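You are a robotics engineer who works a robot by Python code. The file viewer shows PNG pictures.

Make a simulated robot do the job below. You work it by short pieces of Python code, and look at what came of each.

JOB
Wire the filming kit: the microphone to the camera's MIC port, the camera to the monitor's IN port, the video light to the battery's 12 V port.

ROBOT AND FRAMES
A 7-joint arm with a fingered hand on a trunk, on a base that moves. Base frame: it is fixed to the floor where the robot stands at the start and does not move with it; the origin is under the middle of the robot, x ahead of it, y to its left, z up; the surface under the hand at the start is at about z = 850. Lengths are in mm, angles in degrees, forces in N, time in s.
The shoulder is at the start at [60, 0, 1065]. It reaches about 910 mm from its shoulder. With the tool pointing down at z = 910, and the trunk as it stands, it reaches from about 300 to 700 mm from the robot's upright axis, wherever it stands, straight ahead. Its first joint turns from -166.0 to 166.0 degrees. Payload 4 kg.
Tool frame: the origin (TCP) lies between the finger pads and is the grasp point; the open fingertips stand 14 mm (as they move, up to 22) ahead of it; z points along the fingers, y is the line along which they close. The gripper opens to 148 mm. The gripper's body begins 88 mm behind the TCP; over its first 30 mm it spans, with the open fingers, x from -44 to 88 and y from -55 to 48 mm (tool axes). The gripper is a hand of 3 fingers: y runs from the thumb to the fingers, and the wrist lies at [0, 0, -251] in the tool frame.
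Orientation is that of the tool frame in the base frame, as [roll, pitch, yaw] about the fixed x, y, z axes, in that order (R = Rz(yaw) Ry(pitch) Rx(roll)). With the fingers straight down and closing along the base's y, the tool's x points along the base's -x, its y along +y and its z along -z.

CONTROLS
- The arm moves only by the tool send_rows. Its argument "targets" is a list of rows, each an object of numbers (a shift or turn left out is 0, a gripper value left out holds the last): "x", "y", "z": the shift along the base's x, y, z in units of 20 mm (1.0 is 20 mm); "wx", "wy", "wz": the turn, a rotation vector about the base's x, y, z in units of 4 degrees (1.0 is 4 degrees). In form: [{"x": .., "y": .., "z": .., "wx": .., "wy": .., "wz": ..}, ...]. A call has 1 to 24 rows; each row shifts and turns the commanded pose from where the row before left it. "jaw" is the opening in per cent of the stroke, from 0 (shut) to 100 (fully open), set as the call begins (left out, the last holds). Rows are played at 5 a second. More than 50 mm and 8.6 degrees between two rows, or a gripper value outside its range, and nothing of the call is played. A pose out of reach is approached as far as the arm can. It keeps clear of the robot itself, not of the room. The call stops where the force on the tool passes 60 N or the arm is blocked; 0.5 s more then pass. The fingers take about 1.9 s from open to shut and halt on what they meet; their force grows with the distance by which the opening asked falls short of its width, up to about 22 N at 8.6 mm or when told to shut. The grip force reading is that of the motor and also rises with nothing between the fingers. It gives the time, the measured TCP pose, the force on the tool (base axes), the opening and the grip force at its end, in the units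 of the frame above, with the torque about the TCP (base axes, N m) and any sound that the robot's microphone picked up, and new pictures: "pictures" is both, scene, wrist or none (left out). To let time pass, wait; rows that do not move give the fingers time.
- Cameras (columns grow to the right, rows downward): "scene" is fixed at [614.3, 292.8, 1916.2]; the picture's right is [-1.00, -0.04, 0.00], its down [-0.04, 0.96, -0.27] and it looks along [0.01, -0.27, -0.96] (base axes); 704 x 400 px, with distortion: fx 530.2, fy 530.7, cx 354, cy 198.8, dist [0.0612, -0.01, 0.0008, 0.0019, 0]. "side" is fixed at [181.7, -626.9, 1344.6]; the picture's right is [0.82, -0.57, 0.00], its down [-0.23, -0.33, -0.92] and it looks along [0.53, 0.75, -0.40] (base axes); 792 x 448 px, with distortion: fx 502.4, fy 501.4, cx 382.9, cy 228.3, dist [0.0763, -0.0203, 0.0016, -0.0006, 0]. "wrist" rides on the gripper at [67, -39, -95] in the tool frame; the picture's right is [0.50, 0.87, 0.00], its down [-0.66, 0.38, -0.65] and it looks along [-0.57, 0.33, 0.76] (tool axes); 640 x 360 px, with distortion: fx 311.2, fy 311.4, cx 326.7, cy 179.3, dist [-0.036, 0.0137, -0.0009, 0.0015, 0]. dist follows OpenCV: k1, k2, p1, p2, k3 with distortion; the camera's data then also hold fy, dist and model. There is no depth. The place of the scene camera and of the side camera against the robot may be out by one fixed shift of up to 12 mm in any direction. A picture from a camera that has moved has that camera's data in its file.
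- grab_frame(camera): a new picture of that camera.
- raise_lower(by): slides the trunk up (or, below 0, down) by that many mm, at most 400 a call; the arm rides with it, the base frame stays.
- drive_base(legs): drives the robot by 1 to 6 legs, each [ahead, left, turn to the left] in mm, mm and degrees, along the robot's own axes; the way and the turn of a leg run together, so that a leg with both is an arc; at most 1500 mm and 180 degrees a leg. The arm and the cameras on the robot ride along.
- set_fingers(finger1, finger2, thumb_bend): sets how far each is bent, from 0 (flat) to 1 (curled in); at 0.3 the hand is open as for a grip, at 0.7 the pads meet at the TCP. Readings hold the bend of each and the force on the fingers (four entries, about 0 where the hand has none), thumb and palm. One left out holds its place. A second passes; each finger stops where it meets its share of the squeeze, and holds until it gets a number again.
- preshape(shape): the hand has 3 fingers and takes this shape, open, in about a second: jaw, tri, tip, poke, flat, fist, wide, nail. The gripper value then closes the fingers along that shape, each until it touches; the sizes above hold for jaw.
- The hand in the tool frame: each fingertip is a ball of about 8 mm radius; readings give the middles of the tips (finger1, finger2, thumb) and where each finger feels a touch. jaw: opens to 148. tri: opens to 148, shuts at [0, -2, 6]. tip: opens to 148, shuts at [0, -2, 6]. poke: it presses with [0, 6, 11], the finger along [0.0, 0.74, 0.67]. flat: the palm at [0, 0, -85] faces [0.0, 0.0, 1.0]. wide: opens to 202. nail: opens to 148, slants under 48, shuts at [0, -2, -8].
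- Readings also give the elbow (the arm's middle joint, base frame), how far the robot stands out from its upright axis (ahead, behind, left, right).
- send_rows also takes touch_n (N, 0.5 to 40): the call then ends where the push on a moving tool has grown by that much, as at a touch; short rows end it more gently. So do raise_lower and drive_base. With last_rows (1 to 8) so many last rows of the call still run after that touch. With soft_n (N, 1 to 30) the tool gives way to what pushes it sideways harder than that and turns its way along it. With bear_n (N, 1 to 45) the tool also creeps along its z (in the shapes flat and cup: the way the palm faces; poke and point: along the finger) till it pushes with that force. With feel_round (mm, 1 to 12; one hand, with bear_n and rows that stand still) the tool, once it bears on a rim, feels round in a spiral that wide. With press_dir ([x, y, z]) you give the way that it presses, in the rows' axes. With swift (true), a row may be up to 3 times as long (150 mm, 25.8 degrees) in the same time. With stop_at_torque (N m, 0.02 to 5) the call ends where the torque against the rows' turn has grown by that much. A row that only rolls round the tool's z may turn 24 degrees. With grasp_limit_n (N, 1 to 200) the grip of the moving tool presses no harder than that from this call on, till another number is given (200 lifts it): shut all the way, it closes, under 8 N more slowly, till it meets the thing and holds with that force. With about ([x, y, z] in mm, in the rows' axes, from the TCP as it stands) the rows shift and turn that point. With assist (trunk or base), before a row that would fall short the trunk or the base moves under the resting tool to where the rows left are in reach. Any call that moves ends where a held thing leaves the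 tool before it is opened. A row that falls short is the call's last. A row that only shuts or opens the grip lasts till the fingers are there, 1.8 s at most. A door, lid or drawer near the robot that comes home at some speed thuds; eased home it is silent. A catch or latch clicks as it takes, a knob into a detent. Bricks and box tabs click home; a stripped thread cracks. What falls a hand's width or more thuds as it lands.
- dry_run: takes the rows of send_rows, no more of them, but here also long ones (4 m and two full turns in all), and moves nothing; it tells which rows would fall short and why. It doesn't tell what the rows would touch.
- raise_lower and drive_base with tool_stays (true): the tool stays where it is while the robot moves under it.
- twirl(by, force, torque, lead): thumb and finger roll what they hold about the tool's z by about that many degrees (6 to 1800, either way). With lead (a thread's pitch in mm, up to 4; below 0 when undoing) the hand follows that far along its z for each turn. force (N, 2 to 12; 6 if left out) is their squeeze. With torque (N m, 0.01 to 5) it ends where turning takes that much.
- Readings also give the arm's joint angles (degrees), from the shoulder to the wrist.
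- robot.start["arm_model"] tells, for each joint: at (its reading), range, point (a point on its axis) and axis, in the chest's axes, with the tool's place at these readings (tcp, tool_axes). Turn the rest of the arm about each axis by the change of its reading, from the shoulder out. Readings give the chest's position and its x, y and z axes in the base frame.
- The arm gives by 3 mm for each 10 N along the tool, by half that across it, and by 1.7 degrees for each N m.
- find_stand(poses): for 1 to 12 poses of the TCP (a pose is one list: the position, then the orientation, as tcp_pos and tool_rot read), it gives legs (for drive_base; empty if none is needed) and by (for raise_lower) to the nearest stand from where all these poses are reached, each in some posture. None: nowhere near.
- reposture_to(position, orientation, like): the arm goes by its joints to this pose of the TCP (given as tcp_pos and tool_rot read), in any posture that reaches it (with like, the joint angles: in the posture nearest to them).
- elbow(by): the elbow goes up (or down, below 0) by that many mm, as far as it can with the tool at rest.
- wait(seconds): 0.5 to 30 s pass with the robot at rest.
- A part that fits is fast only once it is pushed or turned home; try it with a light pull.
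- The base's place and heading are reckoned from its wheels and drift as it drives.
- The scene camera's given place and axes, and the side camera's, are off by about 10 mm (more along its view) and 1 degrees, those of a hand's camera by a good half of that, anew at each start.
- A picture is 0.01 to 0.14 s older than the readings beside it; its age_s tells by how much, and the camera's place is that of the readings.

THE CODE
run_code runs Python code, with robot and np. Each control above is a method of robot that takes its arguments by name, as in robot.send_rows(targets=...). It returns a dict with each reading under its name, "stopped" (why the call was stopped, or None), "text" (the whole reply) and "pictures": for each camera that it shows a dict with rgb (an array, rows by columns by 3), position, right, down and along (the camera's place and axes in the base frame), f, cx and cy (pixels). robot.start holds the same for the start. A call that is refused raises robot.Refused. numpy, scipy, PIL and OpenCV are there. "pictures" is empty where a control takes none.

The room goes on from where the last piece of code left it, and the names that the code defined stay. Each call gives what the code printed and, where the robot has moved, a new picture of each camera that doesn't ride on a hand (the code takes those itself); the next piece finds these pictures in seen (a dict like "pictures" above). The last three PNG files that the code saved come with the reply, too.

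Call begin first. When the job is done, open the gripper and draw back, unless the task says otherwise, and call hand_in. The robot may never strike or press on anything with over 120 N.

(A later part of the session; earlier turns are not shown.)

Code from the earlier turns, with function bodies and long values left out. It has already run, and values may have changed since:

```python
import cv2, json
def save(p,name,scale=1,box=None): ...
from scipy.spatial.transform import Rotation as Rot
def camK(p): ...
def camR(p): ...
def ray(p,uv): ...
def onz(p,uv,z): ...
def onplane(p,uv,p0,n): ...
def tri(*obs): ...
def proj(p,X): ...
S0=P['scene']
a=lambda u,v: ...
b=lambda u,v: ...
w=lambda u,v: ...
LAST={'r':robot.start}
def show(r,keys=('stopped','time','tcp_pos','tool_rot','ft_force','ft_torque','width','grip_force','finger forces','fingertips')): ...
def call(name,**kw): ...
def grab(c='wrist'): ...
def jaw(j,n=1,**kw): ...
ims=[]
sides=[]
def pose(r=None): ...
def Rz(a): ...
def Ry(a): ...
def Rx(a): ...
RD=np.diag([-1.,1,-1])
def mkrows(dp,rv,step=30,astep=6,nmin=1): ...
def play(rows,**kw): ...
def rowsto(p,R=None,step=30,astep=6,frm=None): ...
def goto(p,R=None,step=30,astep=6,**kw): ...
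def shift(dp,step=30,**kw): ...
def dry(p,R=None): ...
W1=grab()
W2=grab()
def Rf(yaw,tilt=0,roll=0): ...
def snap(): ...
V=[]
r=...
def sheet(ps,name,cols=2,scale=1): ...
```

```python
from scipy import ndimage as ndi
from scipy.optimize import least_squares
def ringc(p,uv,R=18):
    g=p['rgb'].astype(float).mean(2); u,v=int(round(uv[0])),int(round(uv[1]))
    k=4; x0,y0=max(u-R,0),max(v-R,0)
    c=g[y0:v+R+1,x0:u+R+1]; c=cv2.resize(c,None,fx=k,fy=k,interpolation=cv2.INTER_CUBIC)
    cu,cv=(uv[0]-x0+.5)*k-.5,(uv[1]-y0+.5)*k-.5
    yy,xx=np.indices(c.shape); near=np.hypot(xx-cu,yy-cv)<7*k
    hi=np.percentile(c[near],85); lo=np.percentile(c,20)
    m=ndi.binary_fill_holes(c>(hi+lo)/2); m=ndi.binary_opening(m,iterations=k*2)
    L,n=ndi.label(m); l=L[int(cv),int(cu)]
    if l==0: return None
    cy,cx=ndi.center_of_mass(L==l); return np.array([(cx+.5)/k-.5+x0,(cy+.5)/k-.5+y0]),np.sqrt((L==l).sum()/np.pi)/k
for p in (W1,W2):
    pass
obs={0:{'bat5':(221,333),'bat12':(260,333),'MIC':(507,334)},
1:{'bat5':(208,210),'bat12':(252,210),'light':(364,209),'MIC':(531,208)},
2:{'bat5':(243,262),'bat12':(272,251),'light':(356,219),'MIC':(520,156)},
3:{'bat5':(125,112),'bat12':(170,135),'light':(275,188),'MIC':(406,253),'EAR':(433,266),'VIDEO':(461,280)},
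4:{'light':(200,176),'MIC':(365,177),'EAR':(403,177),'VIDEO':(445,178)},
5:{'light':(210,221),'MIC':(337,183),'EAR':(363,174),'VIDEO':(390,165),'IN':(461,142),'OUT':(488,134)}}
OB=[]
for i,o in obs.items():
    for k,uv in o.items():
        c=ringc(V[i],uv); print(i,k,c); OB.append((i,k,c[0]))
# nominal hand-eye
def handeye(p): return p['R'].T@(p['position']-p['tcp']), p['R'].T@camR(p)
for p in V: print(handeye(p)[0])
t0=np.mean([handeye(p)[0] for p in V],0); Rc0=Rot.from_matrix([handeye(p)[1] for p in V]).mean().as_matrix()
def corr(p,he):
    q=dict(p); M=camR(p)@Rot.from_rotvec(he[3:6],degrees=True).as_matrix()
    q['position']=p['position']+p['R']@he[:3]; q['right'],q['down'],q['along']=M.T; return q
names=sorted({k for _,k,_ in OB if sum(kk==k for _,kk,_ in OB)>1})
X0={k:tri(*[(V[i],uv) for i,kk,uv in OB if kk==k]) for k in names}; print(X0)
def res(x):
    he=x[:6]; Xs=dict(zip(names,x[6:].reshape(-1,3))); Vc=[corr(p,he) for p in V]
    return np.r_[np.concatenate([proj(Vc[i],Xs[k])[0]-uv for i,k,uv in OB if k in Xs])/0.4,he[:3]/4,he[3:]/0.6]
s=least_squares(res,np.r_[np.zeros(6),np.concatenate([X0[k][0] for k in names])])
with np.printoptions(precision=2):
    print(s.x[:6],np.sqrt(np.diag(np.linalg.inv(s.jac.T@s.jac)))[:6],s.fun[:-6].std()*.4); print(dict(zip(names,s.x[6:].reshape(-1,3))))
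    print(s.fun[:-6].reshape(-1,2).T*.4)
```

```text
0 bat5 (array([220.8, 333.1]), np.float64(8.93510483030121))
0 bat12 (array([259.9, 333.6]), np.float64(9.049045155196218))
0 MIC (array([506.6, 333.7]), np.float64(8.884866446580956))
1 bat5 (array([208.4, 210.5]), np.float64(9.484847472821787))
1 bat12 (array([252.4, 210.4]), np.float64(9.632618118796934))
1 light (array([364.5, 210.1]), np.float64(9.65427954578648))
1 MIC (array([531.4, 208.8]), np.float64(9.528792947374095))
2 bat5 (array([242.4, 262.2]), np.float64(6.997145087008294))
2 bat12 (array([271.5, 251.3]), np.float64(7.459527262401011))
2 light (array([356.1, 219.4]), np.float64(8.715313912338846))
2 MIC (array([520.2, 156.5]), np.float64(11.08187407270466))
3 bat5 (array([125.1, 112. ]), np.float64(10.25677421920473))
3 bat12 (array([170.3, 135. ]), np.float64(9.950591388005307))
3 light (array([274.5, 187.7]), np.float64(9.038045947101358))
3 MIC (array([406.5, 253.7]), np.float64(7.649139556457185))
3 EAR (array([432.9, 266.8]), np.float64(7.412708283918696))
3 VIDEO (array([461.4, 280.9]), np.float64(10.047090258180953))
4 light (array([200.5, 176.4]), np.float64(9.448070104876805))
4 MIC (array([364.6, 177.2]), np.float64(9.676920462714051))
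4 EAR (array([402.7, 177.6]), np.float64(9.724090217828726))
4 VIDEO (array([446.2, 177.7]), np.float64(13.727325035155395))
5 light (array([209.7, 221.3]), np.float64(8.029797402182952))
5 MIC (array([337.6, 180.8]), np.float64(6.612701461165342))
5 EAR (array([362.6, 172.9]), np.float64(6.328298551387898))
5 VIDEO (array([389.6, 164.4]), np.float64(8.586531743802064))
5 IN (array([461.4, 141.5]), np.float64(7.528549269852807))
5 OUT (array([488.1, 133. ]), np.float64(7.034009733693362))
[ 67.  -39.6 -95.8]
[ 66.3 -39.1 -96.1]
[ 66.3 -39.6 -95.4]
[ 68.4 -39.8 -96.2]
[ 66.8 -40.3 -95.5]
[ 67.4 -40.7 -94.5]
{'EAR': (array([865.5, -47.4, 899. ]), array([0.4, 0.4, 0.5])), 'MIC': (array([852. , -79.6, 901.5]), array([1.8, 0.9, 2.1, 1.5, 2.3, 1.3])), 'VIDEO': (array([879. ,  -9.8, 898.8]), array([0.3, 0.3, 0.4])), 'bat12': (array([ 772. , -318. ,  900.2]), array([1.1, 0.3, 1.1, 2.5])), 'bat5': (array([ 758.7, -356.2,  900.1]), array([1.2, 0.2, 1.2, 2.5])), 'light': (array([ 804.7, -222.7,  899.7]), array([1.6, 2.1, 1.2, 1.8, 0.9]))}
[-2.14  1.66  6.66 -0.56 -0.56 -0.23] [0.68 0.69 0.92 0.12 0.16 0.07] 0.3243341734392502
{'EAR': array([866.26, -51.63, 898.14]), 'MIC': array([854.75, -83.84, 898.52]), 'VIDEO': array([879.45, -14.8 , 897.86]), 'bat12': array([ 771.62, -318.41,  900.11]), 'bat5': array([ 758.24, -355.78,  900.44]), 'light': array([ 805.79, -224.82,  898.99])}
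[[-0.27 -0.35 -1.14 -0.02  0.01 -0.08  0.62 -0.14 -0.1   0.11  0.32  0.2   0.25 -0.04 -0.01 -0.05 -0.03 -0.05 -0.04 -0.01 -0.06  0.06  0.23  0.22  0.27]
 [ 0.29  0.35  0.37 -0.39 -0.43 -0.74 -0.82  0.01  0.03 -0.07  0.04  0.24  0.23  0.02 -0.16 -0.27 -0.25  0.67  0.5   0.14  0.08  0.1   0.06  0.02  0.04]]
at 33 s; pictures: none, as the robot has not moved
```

```python
HE=s.x[:6].copy()
r=goto([450,-230,1080],Rf(-35,35))
ims=[];sides=[]
for f in [(0.55,0.55,0.55),(0.6,1.0,0.6),(0.6,0.85,0.6),(0.6,0.0,0.6)]:
    r=call('set_fingers',finger1=f[0],finger2=f[1],thumb_bend=f[2]); r=call('wait',seconds=0.5)
    show(r,('shape','width','bend','fingertips','finger forces'))
    p=corr(snap(),HE); im=p['rgb'].copy()
    for t in p['tips']:
        X=p['tcp']+p['R']@t; uv=proj(p,X)[0]; rad=8*311/np.linalg.norm(X-p['position'])
        cv2.circle(im,(int(uv[0]*16),int(uv[1]*16)),int(rad*16),(255,0,0),1,cv2.LINE_AA,4)
    ims.append(im); sd=grab('side'); sides.append(sd['rgb'][60:310,180:480])
sheet(ims,'a.png',2,1.1); sheet(sides,'b.png',2,2.2)
```

```text
shape: fingers; width: 50.2; bend: [0.53, 0.53, 0.55]; fingertips: [[33.2, 18.2, 7.0], [-34.6, 18.7, 6.9], [-0.1, -37.0, 7.2]]; finger forces: [0.0, 0.0, 0.0, 0.1, 0.0, 0.1]
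shape: fingers; width: 31.0; bend: [0.6, 0.92, 0.39]; fingertips: [[23.4, 14.5, 5.4], [17.6, -10.6, -30.0], [0.4, -25.6, 6.0]]; finger forces: [0.1, 0.0, 0.0, 0.1, 0.0, 0.0]
shape: fingers; width: 25.1; bend: [0.6, 0.85, 0.61]; fingertips: [[23.4, 14.5, 5.4], [11.6, -6.7, -18.2], [0.6, -18.1, -2.3]]; finger forces: [0.0, 0.0, 0.1, 0.1, 0.1, 0.1]
shape: fingers; width: 31.1; bend: [0.6, 0.47, 0.6]; fingertips: [[23.4, 14.5, 5.4], [-42.7, 25.7, 10.0], [0.4, -25.9, 6.2]]; finger forces: [0.0, 0.0, 0.0, 0.0, 0.0, 0.1]
at 42 s; pictures: scene, side, a.png, b.png
```

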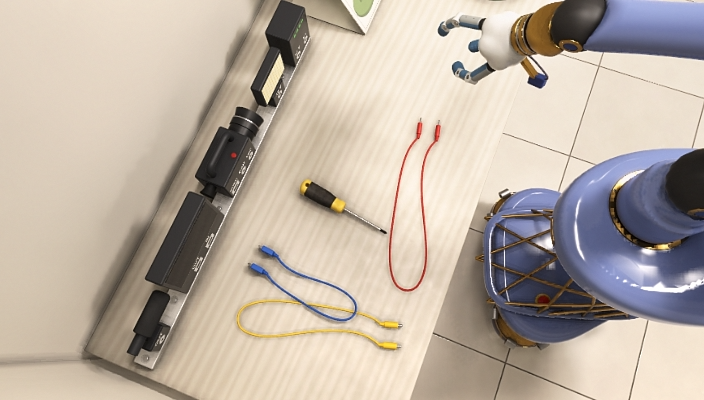

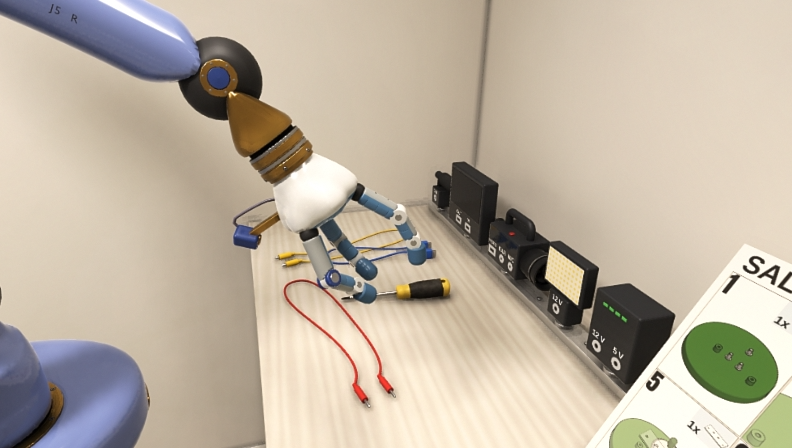

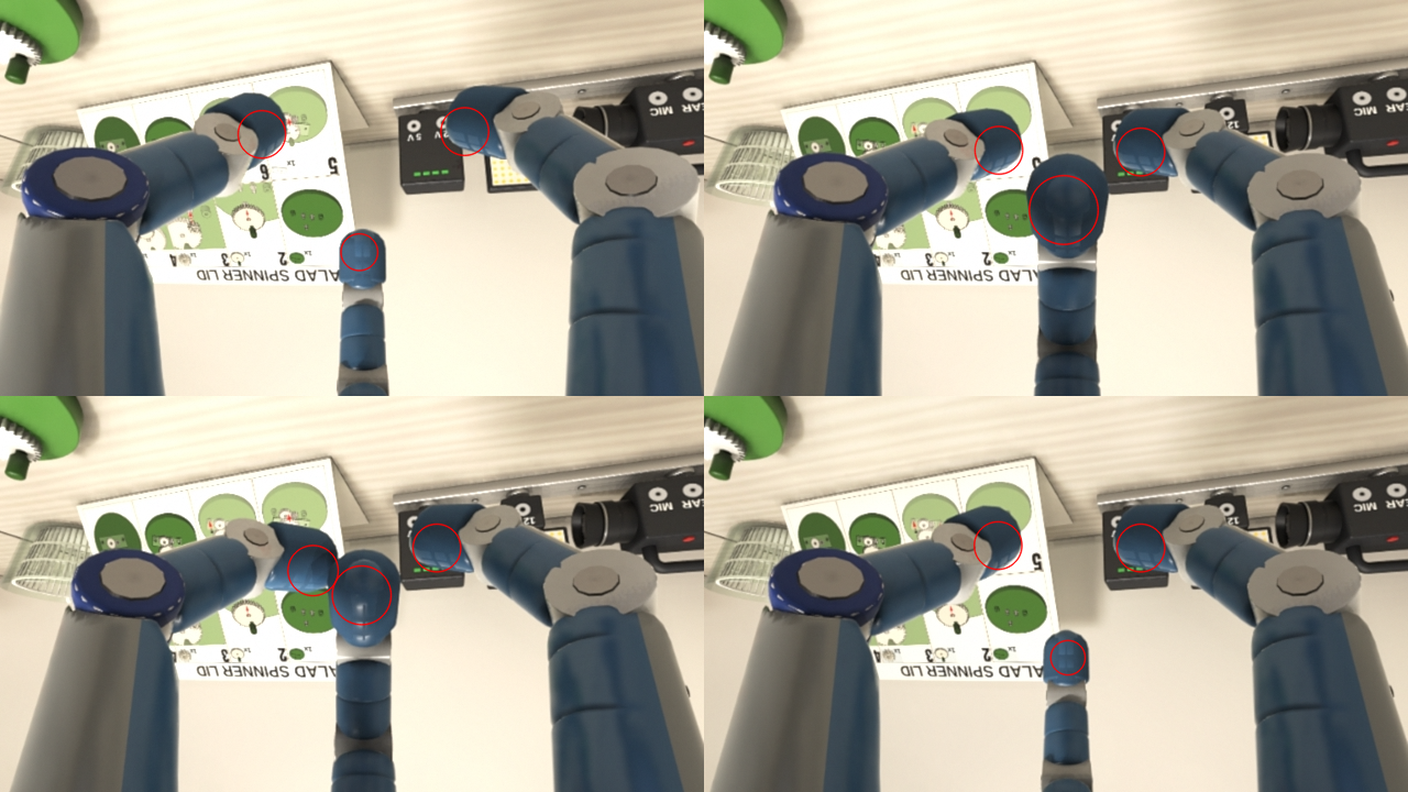

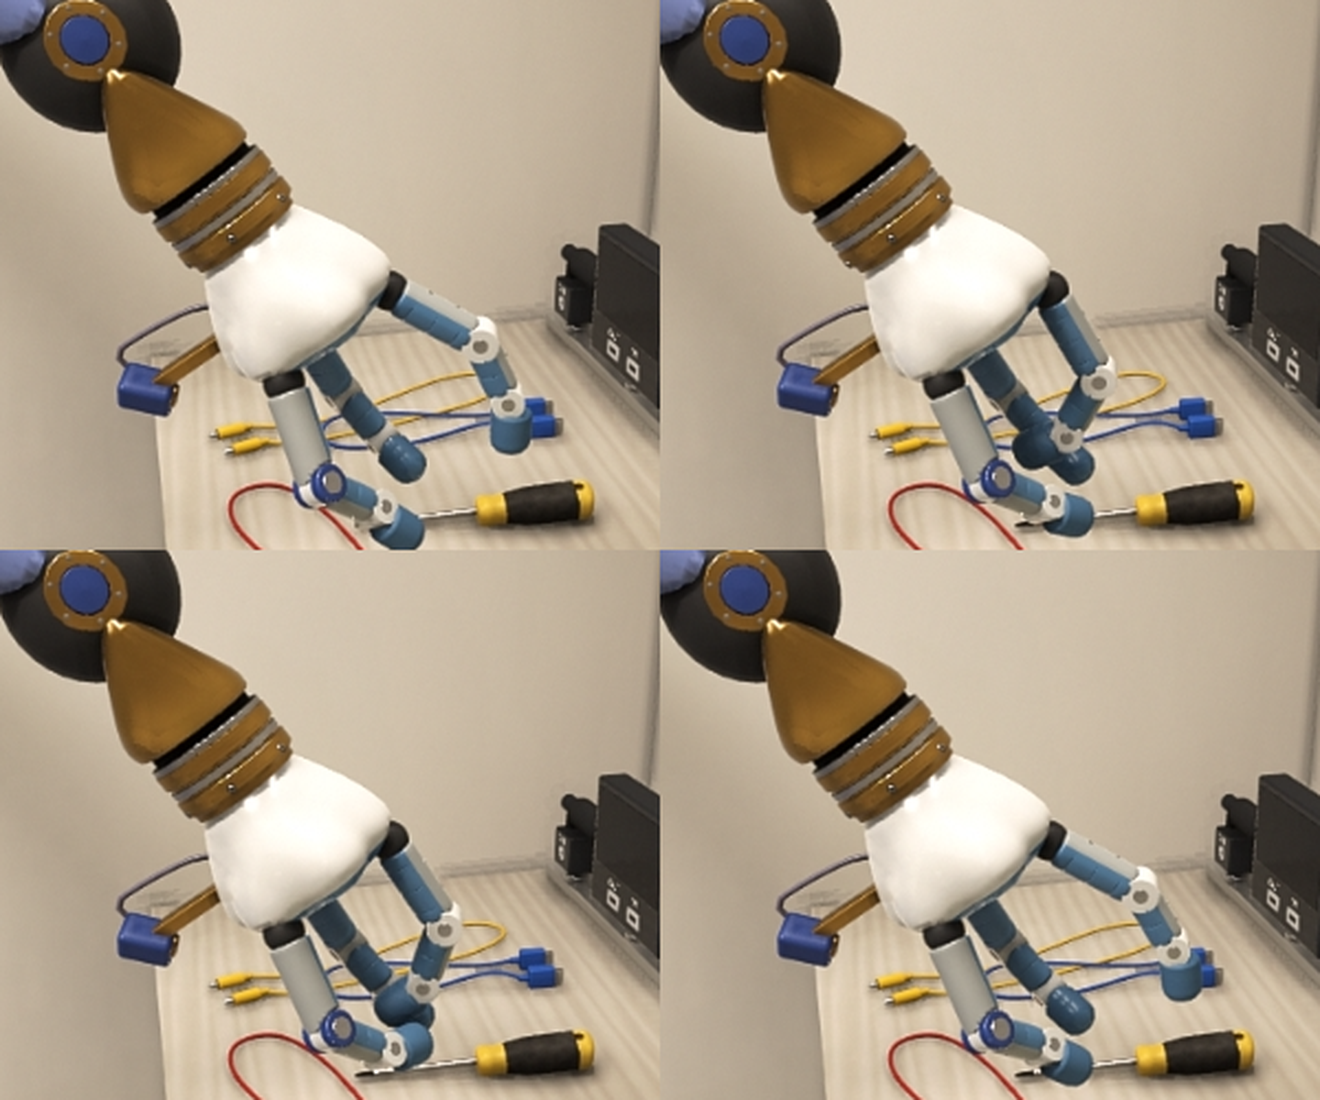

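```python
r=call('preshape',shape='tip')
def Rt(yaw,tilt=0,roll=0):  # thumb leads
    return Rz(yaw)@Ry(-tilt)@Rx(roll)@Rz(90)@RD
print(Rt(0)@[0,-1,0])
print(dry([450,-230,1080],Rt(-35,40)))
r=goto([450,-230,1080],Rt(-35,40)); show(r,('tcp_pos','tool_rot','joint angles'))
def tipsim(p):
    im=p['rgb'].copy()
    for t in p['tips']:
        X=p['tcp']+p['R']@t; uv=proj(p,X)[0]; rad=8*311/np.linalg.norm(X-p['position'])
        cv2.circle(im,(int(uv[0]*16),int(uv[1]*16)),int(rad*16),(255,0,0),1,cv2.LINE_AA,4)
    return im
ims=[];sides=[]
for f in [dict(finger1=0.55,finger2=0.55,thumb_bend=0.8),dict(thumb_bend=1.0),dict(finger1=0.63,finger2=0.63),dict(finger1=0.68,finger2=0.68)]:
    r=call('set_fingers',**f); show(r,('shape','width','bend','fingertips','finger forces')); r=call('wait',seconds=1.5)
    show(r,('shape','width','bend','fingertips','finger forces'))
    p=corr(snap(),HE); ims.append(tipsim(p)); sd=grab('side'); sides.append(sd['rgb'][100:350,180:480])
sheet(ims,'a.png',2,1.1); sheet(sides,'b.png',2,2.2)
```

```text
[ 1. -0.  0.]
every row is in reach
fingertips at the last pose, as now bent (base frame): [[387.0, -271.0, 1048.0], [468.0, -155.0, 1049.0], [503.0, -267.0, 1128.0]]
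tcp_pos: [448.6, -227.9, 1080.8]; tool_rot: [-140.0, 0.1, -125.0]; joint angles: [-6.0, -8.7, -30.9, 127.5, -27.5, 22.3, -149.2]
shape: fingers; width: 42.0; bend: [0.47, 0.48, 0.68]; fingertips: [[41.6, 23.4, 10.7], [-41.1, 23.5, 9.6], [0.1, -13.5, 6.4]]; finger forces: [0.0, 0.0, 0.0, 0.1, 0.0, 0.0]
shape: fingers; width: 20.9; bend: [0.55, 0.55, 0.83]; fingertips: [[30.3, 18.7, 5.5], [-31.0, 17.5, 6.4], [-0.6, 10.1, -10.8]]; finger forces: [0.0, 0.1, 0.1, 0.0, 0.1, 0.1]
shape: fingers; width: 40.0; bend: [0.55, 0.55, 0.99]; fingertips: [[30.3, 18.7, 5.5], [-31.0, 17.5, 6.4], [-0.2, 27.9, -38.4]]; finger forces: [0.0, 0.1, 0.1, 0.0, 0.0, 0.0]
shape: fingers; width: 40.0; bend: [0.55, 0.55, 1.0]; fingertips: [[30.3, 18.7, 5.5], [-31.0, 17.5, 6.4], [-0.2, 27.9, -38.4]]; finger forces: [0.0, 0.1, 0.1, 0.1, 0.0, 0.0]
shape: fingers; width: 35.9; bend: [0.63, 0.63, 1.0]; fingertips: [[19.1, 9.6, 5.3], [-17.8, 11.3, 5.7], [-0.2, 27.9, -38.4]]; finger forces: [0.0, 0.0, 0.0, 0.1, 0.0, 0.0]
shape: fingers; width: 36.1; bend: [0.63, 0.63, 1.0]; fingertips: [[19.1, 9.6, 5.3], [-17.7, 9.7, 6.1], [-0.2, 27.9, -38.4]]; finger forces: [0.1, 0.0, 0.0, 0.0, 0.0, 0.1]
shape: fingers; width: 37.4; bend: [0.68, 0.68, 1.0]; fingertips: [[9.9, 5.3, 5.6], [-10.5, 5.7, 6.9], [-0.7, 28.1, -40.6]]; finger forces: [0.1, 0.1, 0.0, 0.1, 0.1, 0.0]
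shape: fingers; width: 36.5; bend: [0.68, 0.68, 1.0]; fingertips: [[9.9, 5.3, 5.6], [-10.5, 5.7, 6.9], [0.4, 28.1, -40.5]]; finger forces: [0.1, 0.1, 0.0, 0.1, 0.0, 0.0]
at 58 s; pictures: scene, side, a.png, b.png
```

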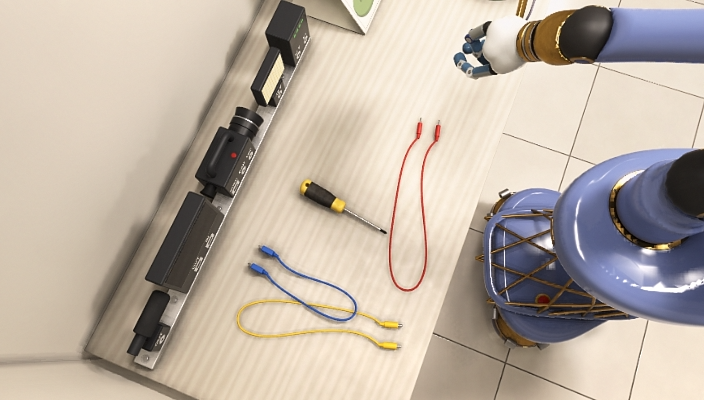

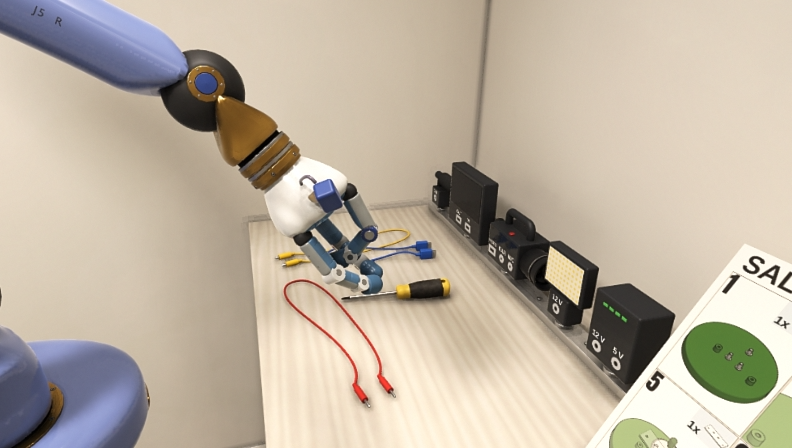

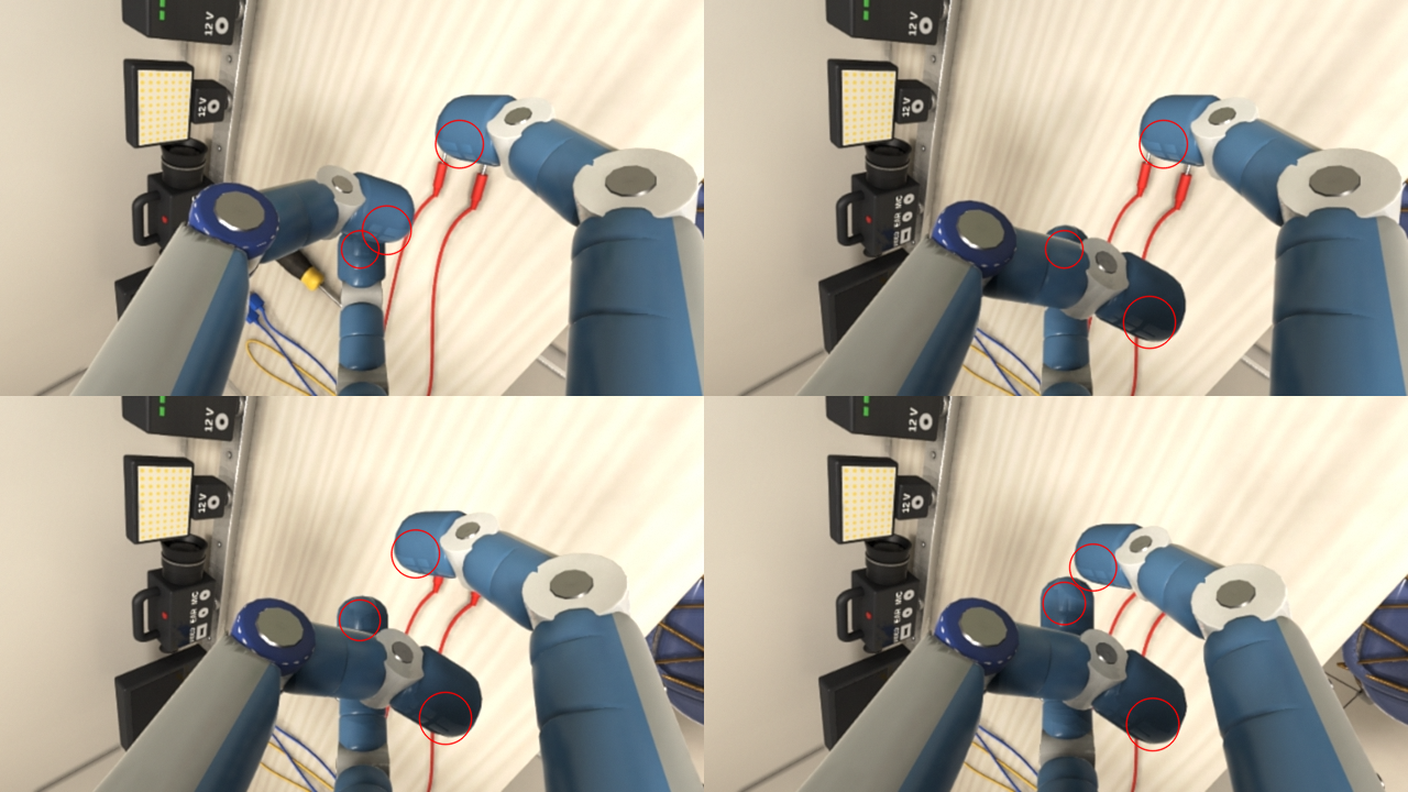

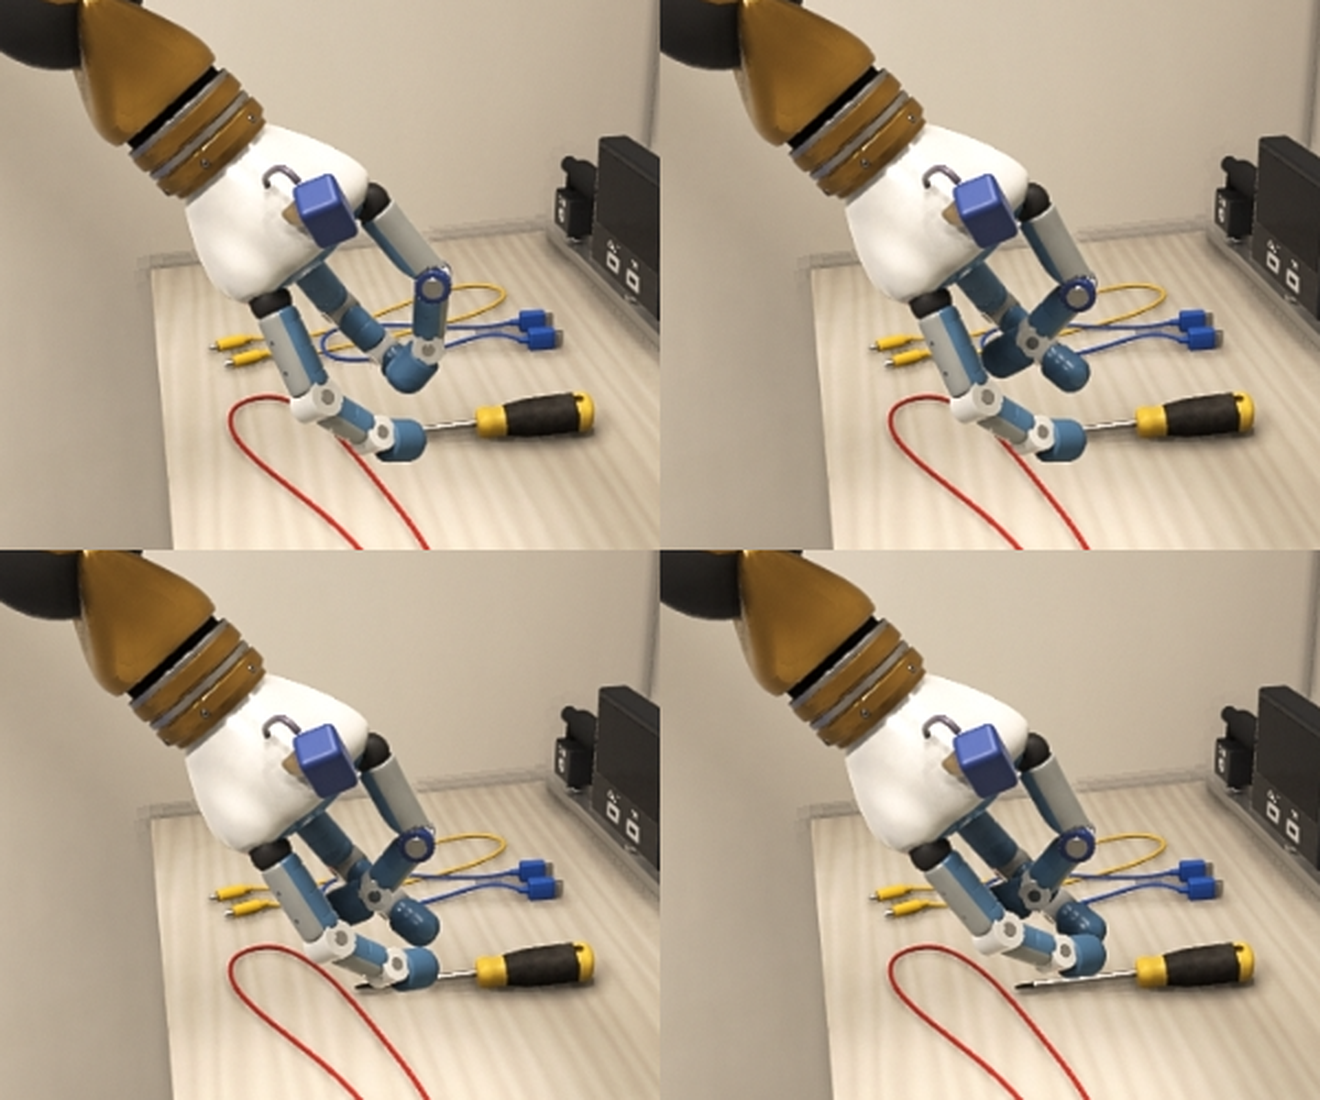

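```python
def corr(p,he=None):
    he=HE if he is None else he
    q=dict(p); M0=camR(p); Rtool=M0@Rc0.T
    M=M0@Rot.from_rotvec(he[3:6],degrees=True).as_matrix()
    q['position']=p['position']+Rtool@he[:3]; q['right'],q['down'],q['along']=M.T
    q['Rc']=Rtool; q['tcpc']=p['position']-Rtool@t0
    return q
def look(): return corr(snap())
r=call('set_fingers',finger1=0.6,finger2=0.6)
W1c,W2c=corr(W1),corr(W2)
for k,u1,u2 in [('Atip',(574,105),(542,239)),('Afront',(605,108),(587,244)),('Arear',(661,113),(671,252)),('Aend',(682,117),(704,257)),('Btip',(578,8),(542,108)),('Bfront',(611,12),(594,114)),('Brear',(673,18),(692,125)),('Bend',(696,22),(728,129))]:
    print(k,tri((W1c,w(*u1)),(W2c,w(*u2))))
print(dry([505,-165,930],Rt(-93,40)))
r=goto([505,-165,1000],Rt(-93,40)); show(r,('tcp_pos','tool_rot','joint angles'))
r=goto([505,-165,930]); show(r,('tcp_pos','tool_rot','joint angles'))
A1=look()
r=goto([505,-140,900]); show(r,('tcp_pos','tool_rot','joint angles'))
A2=look()
for p in (A1,A2): print(p['tcp'],p['tcpc'])
save(A1,'a.png',2);save(A2,'b.png',2)
```

```text
Atip (array([ 501. , -200.6,  855.8]), array([0.2, 0.2]))
Afront (array([ 501.7, -186.7,  857.6]), array([0., 0.]))
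Arear (array([ 503.3, -161.8,  859.3]), array([0.1, 0.1]))
Aend (array([ 505.1, -152.2,  859.2]), array([0.2, 0.2]))
Btip (array([ 461.3, -195.3,  858.7]), array([0.2, 0.2]))
Bfront (array([ 462.5, -182. ,  859.8]), array([0.1, 0.1]))
Brear (array([ 464. , -157.1,  863.5]), array([0., 0.]))
Bend (array([ 466.2, -147.7,  860.3]), array([0.1, 0.1]))
every row is in reach
fingertips at the last pose, as now bent (base frame): [[484.0, -159.0, 917.0], [530.0, -161.0, 917.0], [509.0, -119.0, 943.0]]
tcp_pos: [506.3, -165.6, 999.2]; tool_rot: [-139.8, 0.1, 176.5]; joint angles: [-11.6, 25.5, -15.3, 101.7, -39.3, 61.0, -67.0]
tcp_pos: [505.0, -165.6, 929.4]; tool_rot: [-139.7, 0.1, 176.6]; joint angles: [-11.8, 32.5, -15.7, 105.3, -41.6, 52.8, -59.6]
tcp_pos: [506.8, -138.3, 899.4]; tool_rot: [-139.7, 0.2, 176.7]; joint angles: [-14.4, 35.9, -14.9, 105.7, -41.6, 51.8, -54.7]
[ 505.  -165.6  929.4] [ 504.8 -166.7  930.5]
[ 506.8 -138.3  899.4] [ 504.5 -139.8  900.3]
at 64 s; pictures: scene, side, a.png, b.png
```

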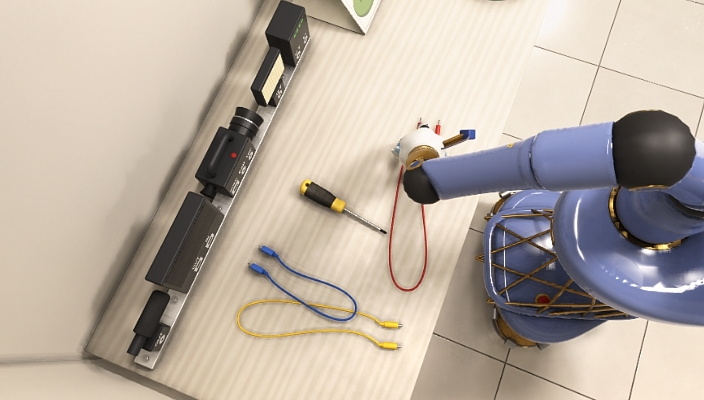

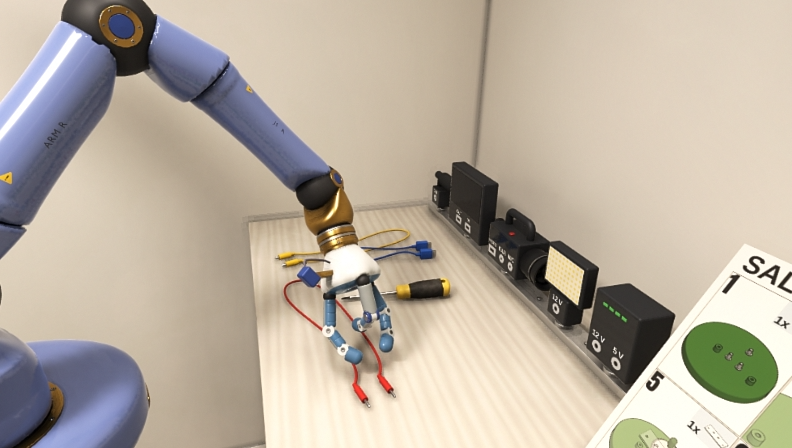

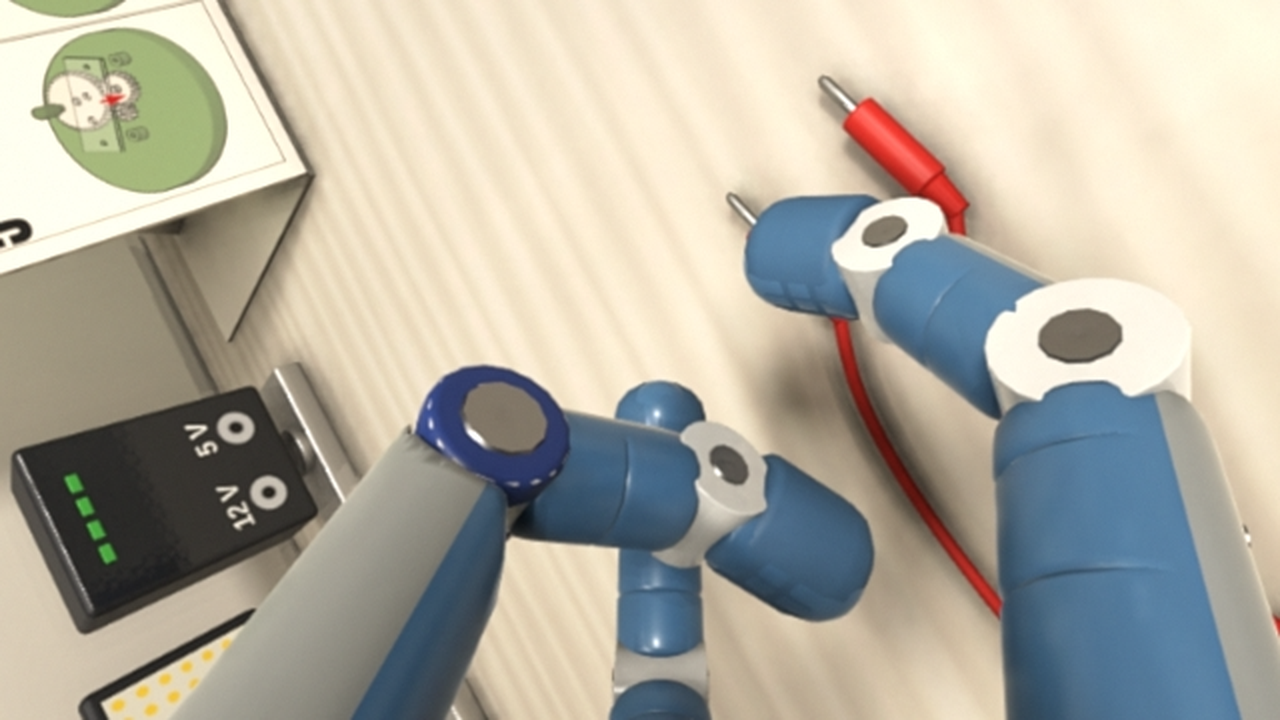

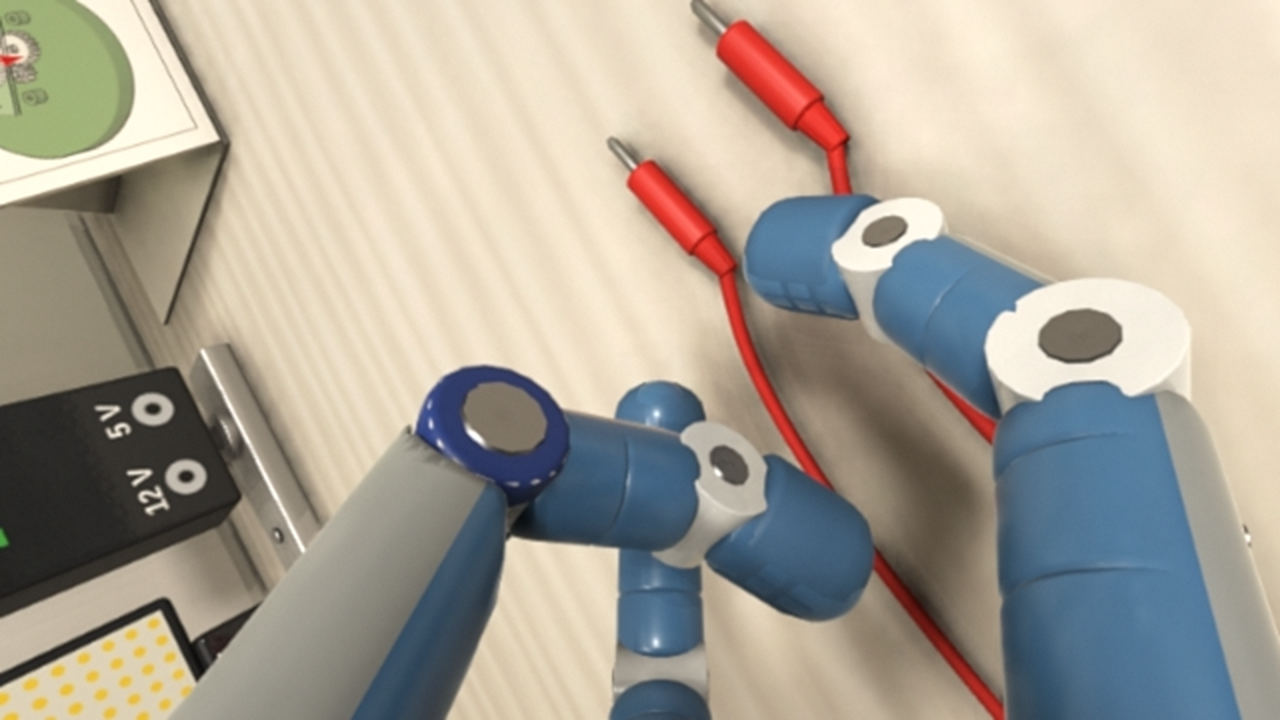

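```python
t0=np.array([67.1,-38.75,-95.3])
def axes(yaw,pitch,roll=0): return Rz(yaw)@Ry(-pitch)@Rx(roll)   # x = plug axis
ang=np.linspace(0,2*np.pi,28,endpoint=False)
def ring(x,r): return np.c_[np.full(len(ang),x),r*np.cos(ang),r*np.sin(ang)]
def cylparts(dim):
    rb,Lb,r1,r2,Lr=dim
    return [np.r_[ring(0,rb),ring(-Lb,rb)],np.r_[ring(-Lb,r1),ring(-Lb-Lr,r2)]]
def render(p,parts,X,M,box,k=6):
    x0,y0,x1,y1=box; im=np.zeros(((y1-y0)*k,(x1-x0)*k),np.uint8)
    for pt in parts:
        uv=(proj(p,pt@M.T+X)-[x0,y0]+.5)*k-.5
        h=cv2.convexHull(uv.astype(np.float32))[:,0]
        cv2.fillConvexPoly(im,np.round(h*16).astype(np.int32),255,cv2.LINE_8,4)
    return cv2.resize(im.astype(np.float32)/255,(x1-x0,y1-y0),interpolation=cv2.INTER_AREA)
def colmask(p,col):
    c=p['rgb'].astype(np.float32); R,G,B=c[...,0],c[...,1],c[...,2]
    if col=='red': v=(R-np.maximum(G,B)); return np.clip((v-35)/100,0,1)
    if col=='yellow': v=(np.minimum(R,G)-B); return np.clip((v-45)/70,0,1)
def fingermask(p):
    c=p['rgb'].astype(np.float32); R,G,B=c[...,0],c[...,1],c[...,2]
    return ndi.binary_dilation((B-R>18),iterations=2)
def fitplug(views,X,ypr,parts_f,dim,col,free_dim=False,prior=None,blurs=(3,1.2,0.8),margin=12,occl=None,frames=None):
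    # frames: per view (origin,R) in which the pose is given (default base)
    x=np.r_[X,ypr[:2],dim if free_dim else []]; roll=ypr[2] if len(ypr)>2 else 0
    def getp(x,i):
        X,M=x[:3],axes(x[3],x[4],roll)
        if frames: o,Rr=frames[i]; X,M=o+Rr@X,Rr@M
        return X,M,parts_f(x[5:] if free_dim else dim)
    for bl in blurs:
        data=[]
        for i,p in enumerate(views):
            X_,M,parts=getp(x,i); uv=proj(p,np.vstack(parts)@M.T+X_)
            H,Wd=p['rgb'].shape[:2]
            box=(int(max(uv[:,0].min()-margin,0)),int(max(uv[:,1].min()-margin,0)),int(min(uv[:,0].max()+margin,Wd)),int(min(uv[:,1].max()+margin,H)))
            sl=(slice(box[1],box[3]),slice(box[0],box[2]))
            m=colmask(p,col)[sl]; wt=~(occl(p) if occl else fingermask(p))[sl]
            wt&=ndi.binary_dilation(render(p,parts,X_,M,box)>.5,iterations=int(3+2*bl))
            data.append((p,box,m,wt.astype(np.float32)))
        def f(x):
            out=[]
            for i,(p,box,m,wt) in enumerate(data):
                X_,M,parts=getp(x,i)
                out.append(cv2.GaussianBlur((cv2.GaussianBlur(render(p,parts,X_,M,box),(0,0),0.5)-m)*wt,(0,0),bl).ravel())
            if prior: out.append(prior(x))
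            return np.concatenate(out)
        st=np.r_[[.25]*3,[.8]*2,[.2]*(len(x)-5)]
        jac=lambda x:np.array([(f(x+e)-f(x-e))/(2*e.sum()) for e in np.diag(st)]).T
        sol=least_squares(f,x,jac,max_nfev=15); x=sol.x
    return x,sol
def overlay(p,parts,X,M,scale=6,half=55,extra=None):
    uv=proj(p,np.vstack(parts)@M.T+X); c=((uv.min(0)+uv.max(0))/2).astype(int)
    pad=np.pad(p['rgb'],((200,200),(200,200),(0,0))); x0,y0=c-half
    im=cv2.resize(pad[y0+200:y0+200+2*half,x0+200:x0+200+2*half],None,fx=scale,fy=scale,interpolation=cv2.INTER_CUBIC)
    for pt in parts:
        u=(proj(p,pt@M.T+X)-[x0,y0]+.5)*scale-.5; h=cv2.convexHull(u.astype(np.float32))
        cv2.polylines(im,[np.round(h*16).astype(np.int32)],True,(0,255,0),1,cv2.LINE_AA,4)
    for E in (extra or []):
        u=(proj(p,E)[0]-[x0,y0]+.5)*scale-.5; cv2.drawMarker(im,(int(u[0]),int(u[1])),(255,0,255),cv2.MARKER_CROSS,12,1)
    return im
xa,sol=fitplug([W1c,W2c,A2],[501.7,-186.7,857.6],[-93,0],cylparts,[5.3,25,4,2.8,10],'red',True)
xb,sol=fitplug([W1c,W2c,A1,A2],[462.5,-182,858],[-93,0],cylparts,[5.3,25,4,2.8,10],'red',True)
print(np.round(xa,2).tolist(),np.round(xb,2).tolist())
def pin(L,r): return [np.r_[ring(0,r),ring(L,r)]]
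sheet([overlay(p,cylparts(x[5:])+pin(14,1.75),x[:3],axes(x[3],x[4]),4) for x,p in [(xa,W1c),(xa,W2c),(xa,A2),(xb,W2c),(xb,A1),(xb,A2)]],'a.png',3)
```

```text
[500.82, -186.39, 857.08, -96.37, -2.67, 4.57, 24.5, 3.66, 2.27, 12.85] [462.69, -182.15, 856.86, -95.59, -5.33, 4.59, 24.49, 3.19, 2.82, 11.58]
at 64 s; pictures: a.png
```

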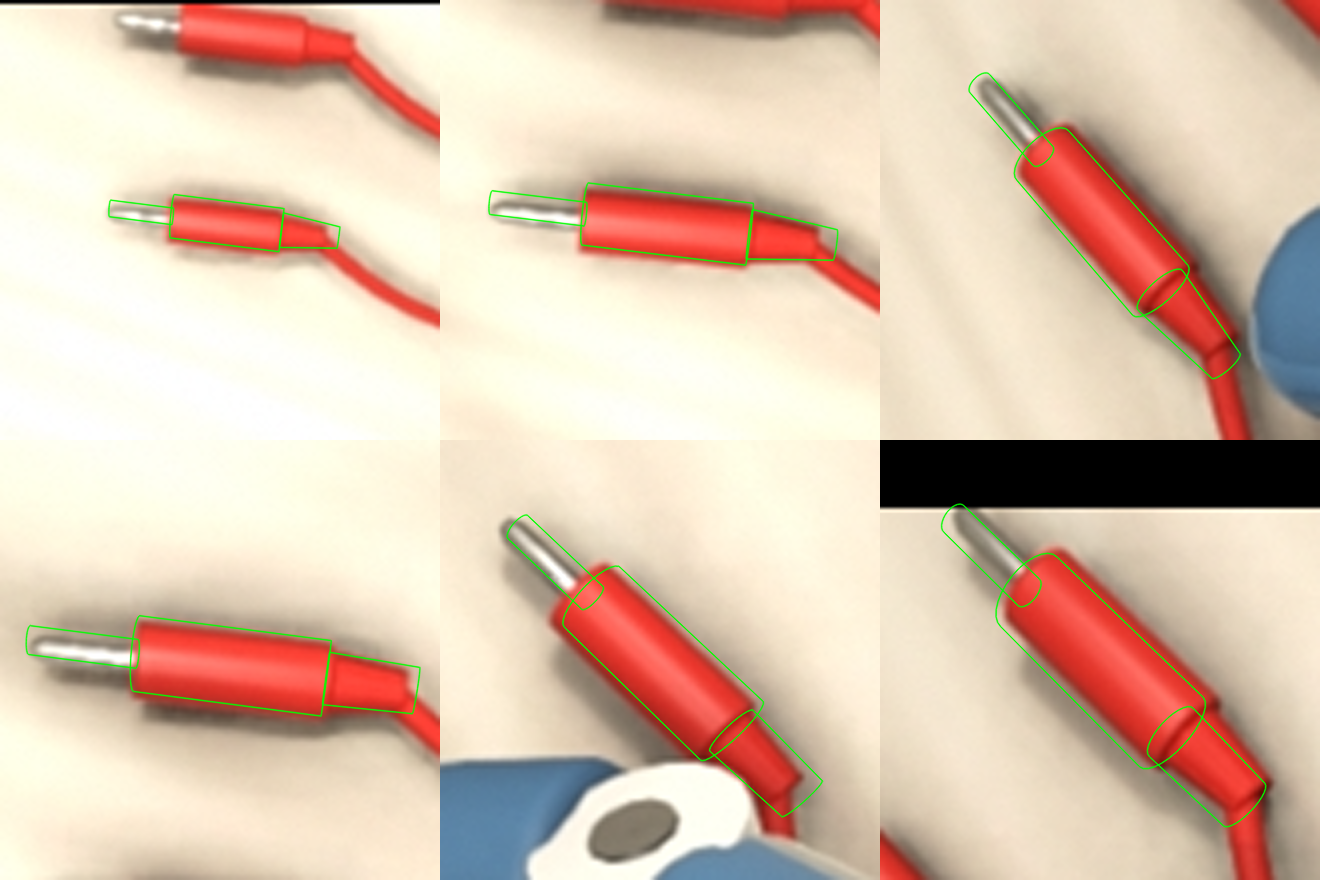

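```python
RED=[4.65,24.8,3.5,2.6,10]
def tipsw(r=None):
    r=r or LAST['r']; p,R=pose(r); return np.array(r['fingertips'])@R.T+p
def st(r=None):
    r=r or LAST['r']
    print('t',r['time'],'tcp',r['tcp_pos'],'F',r.get('mean force',r['ft_force']),'T',r['ft_torque'],'ff',r['finger forces'],'tips',np.array(r['fingertips'])[:2].tolist(),'bend',r['bend'], r['stopped'] or '')
    for l in r['text'].split('\n'):
        if any(s in l.lower() for s in ('sound','click','thud','heard','touch','felt','sank')): print('   >',l)
yawA=-95.5; RA=Rt(yawA,40); ax=axes(yawA,0)[:,0]
G=np.array([501.2,-186.5,0])-16*ax
PIN=np.array([0,7.3,5.7])
T=G-RA@PIN; 
r=call('set_fingers',finger1=0.635,finger2=0.635)
r=goto([T[0],T[1],885],RA); r=call('wait',seconds=.5); st()
A3=look(); print(A3['tcpc'],T)
xa2,_=fitplug([A3],[501.2,-186.5,857],[yawA,-2],cylparts,RED,'red',prior=lambda x:np.array([(x[2]-857.3)*5,(x[4]+2)*1]))
print(xa2, tipsw())
save(overlay(A3,cylparts(RED)+pin(14,1.75),xa2[:3],axes(*xa2[3:5]),5,90),'a.png')
```

```text
t 65.7 tcp [501.5, -173.3, 886.7] F [-0.03, -0.04, 0.05] T [0.02, 0.01, -0.01] ff [0.0, 0.0, 0.1, 0.1, 0.0, 0.0] tips [[18.5, 9.7, 6.1], [-18.4, 11.0, 6.4]] bend [0.63, 0.63, 1.0] 
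[ 501.4 -175.1  887.2] [ 502.5 -172.5    9.1]
[ 501.7 -187.3  857.2  -96.3   -1.9] [[ 483.4 -168.1  875.8]
 [ 520.2 -170.6  874.7]
 [ 505.8 -127.   898.9]]
at 66 s; pictures: scene, side, a.png
```

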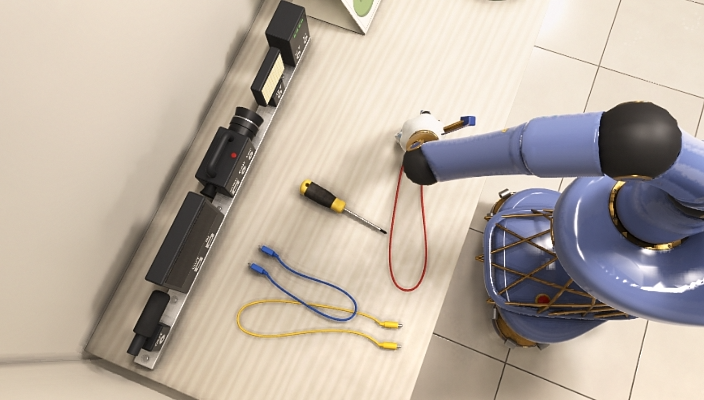

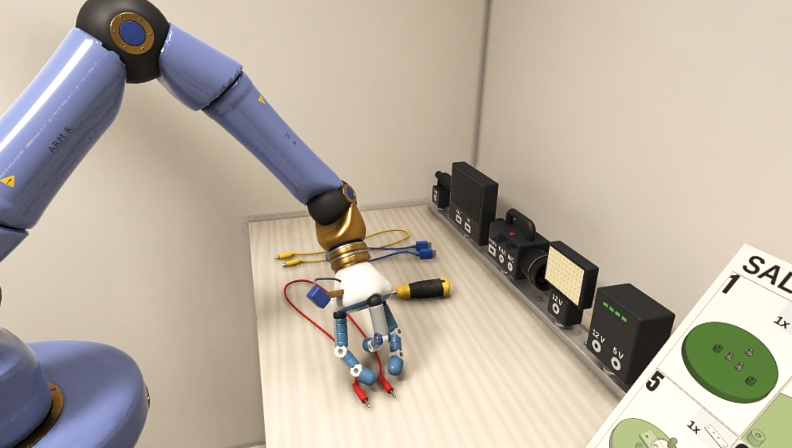

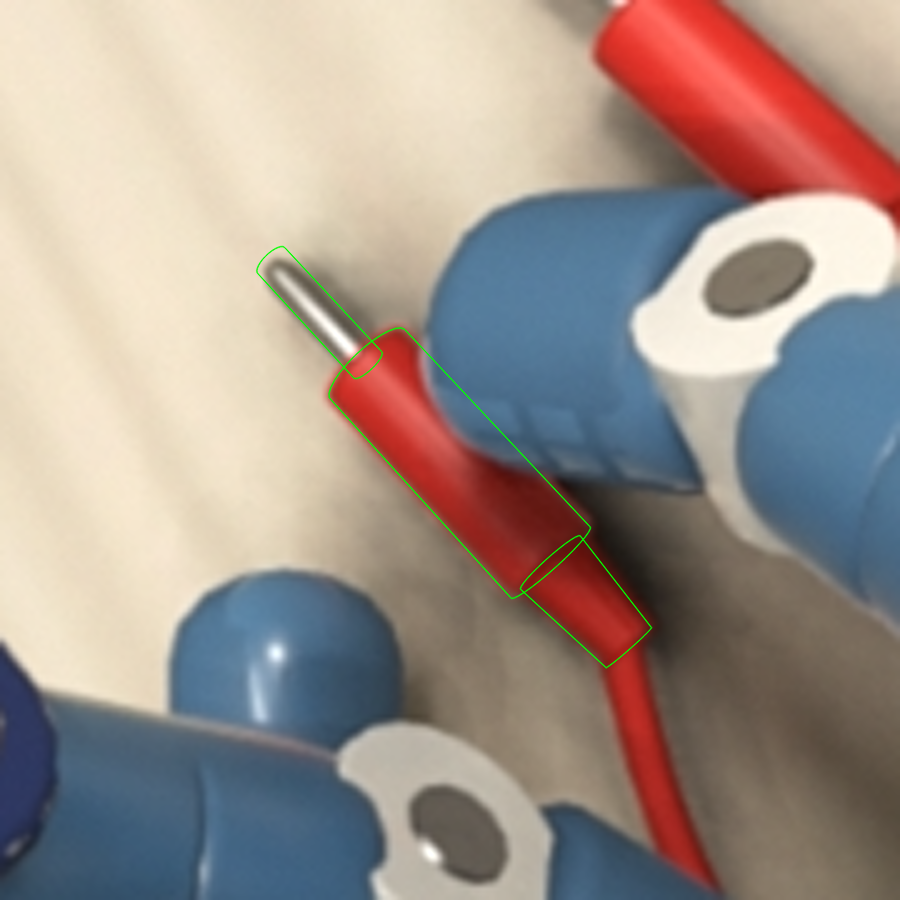

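```python
r=shift([1.8,1.6,-9]); r=call('set_fingers',finger1=0.648,finger2=0.648); st()
r=shift([0,0,-12],step=1,touch_n=2); st()
r=call('wait',seconds=.5); st(); print(tipsw())
A4=look(); print(A4['tcpc'])
save(A4,'a.png',4,(200,60,460,260)); save(grab('side'),'b.png',6,(310,330,430,420))
```

```text
t 67.3 tcp [503.7, -171.4, 878.4] F [0.0, -0.03, 0.02] T [0.0, 0.02, 0.01] ff [0.0, 0.1, 0.1, 0.0, 0.0, 0.1] tips [[16.0, 8.5, 6.5], [-16.6, 9.4, 6.1]] bend [0.64, 0.64, 1.0] 
STOPPED stopped in row 11: the force on the tool changed by as much as was asked; the commanded pose now lies on the row's line, as far along as the tool got
t 70.0 tcp [504.7, -171.8, 870.0] F [0.0, -0.8, 3.9] T [-0.03, -0.02, 0.0] ff [1.6, 1.9, 0.1, 0.0, 0.0, 0.0] tips [[16.5, 10.5, 6.5], [-15.7, 10.0, 6.5]] bend [0.64, 0.64, 1.0] stopped in row 11: the force on the tool changed by as much as was asked; the commanded pose now lies on the row's line, as far along as the tool got
   > touch: [[13.2, 14.1, 15.3], [-11.9, 14.4, 15.1], -]
t 70.5 tcp [504.4, -171.7, 870.0] F [-0.09, -0.34, 3.39] T [0.0, -0.02, 0.03] ff [1.6, 1.7, 0.0, 0.0, 0.0, 0.0] tips [[16.5, 10.5, 6.5], [-17.2, 10.5, 6.0]] bend [0.64, 0.63, 1.0] 
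   > touch: [[12.8, 13.2, 15.0], [-14.3, 13.5, 15.0], -]
[[ 488.3 -166.3  858.3]
 [ 521.9 -169.   858.7]
 [ 508.7 -125.4  882.2]]
[ 502.2 -172.9  870.3]
at 70 s; pictures: scene, side, a.png, b.png
```

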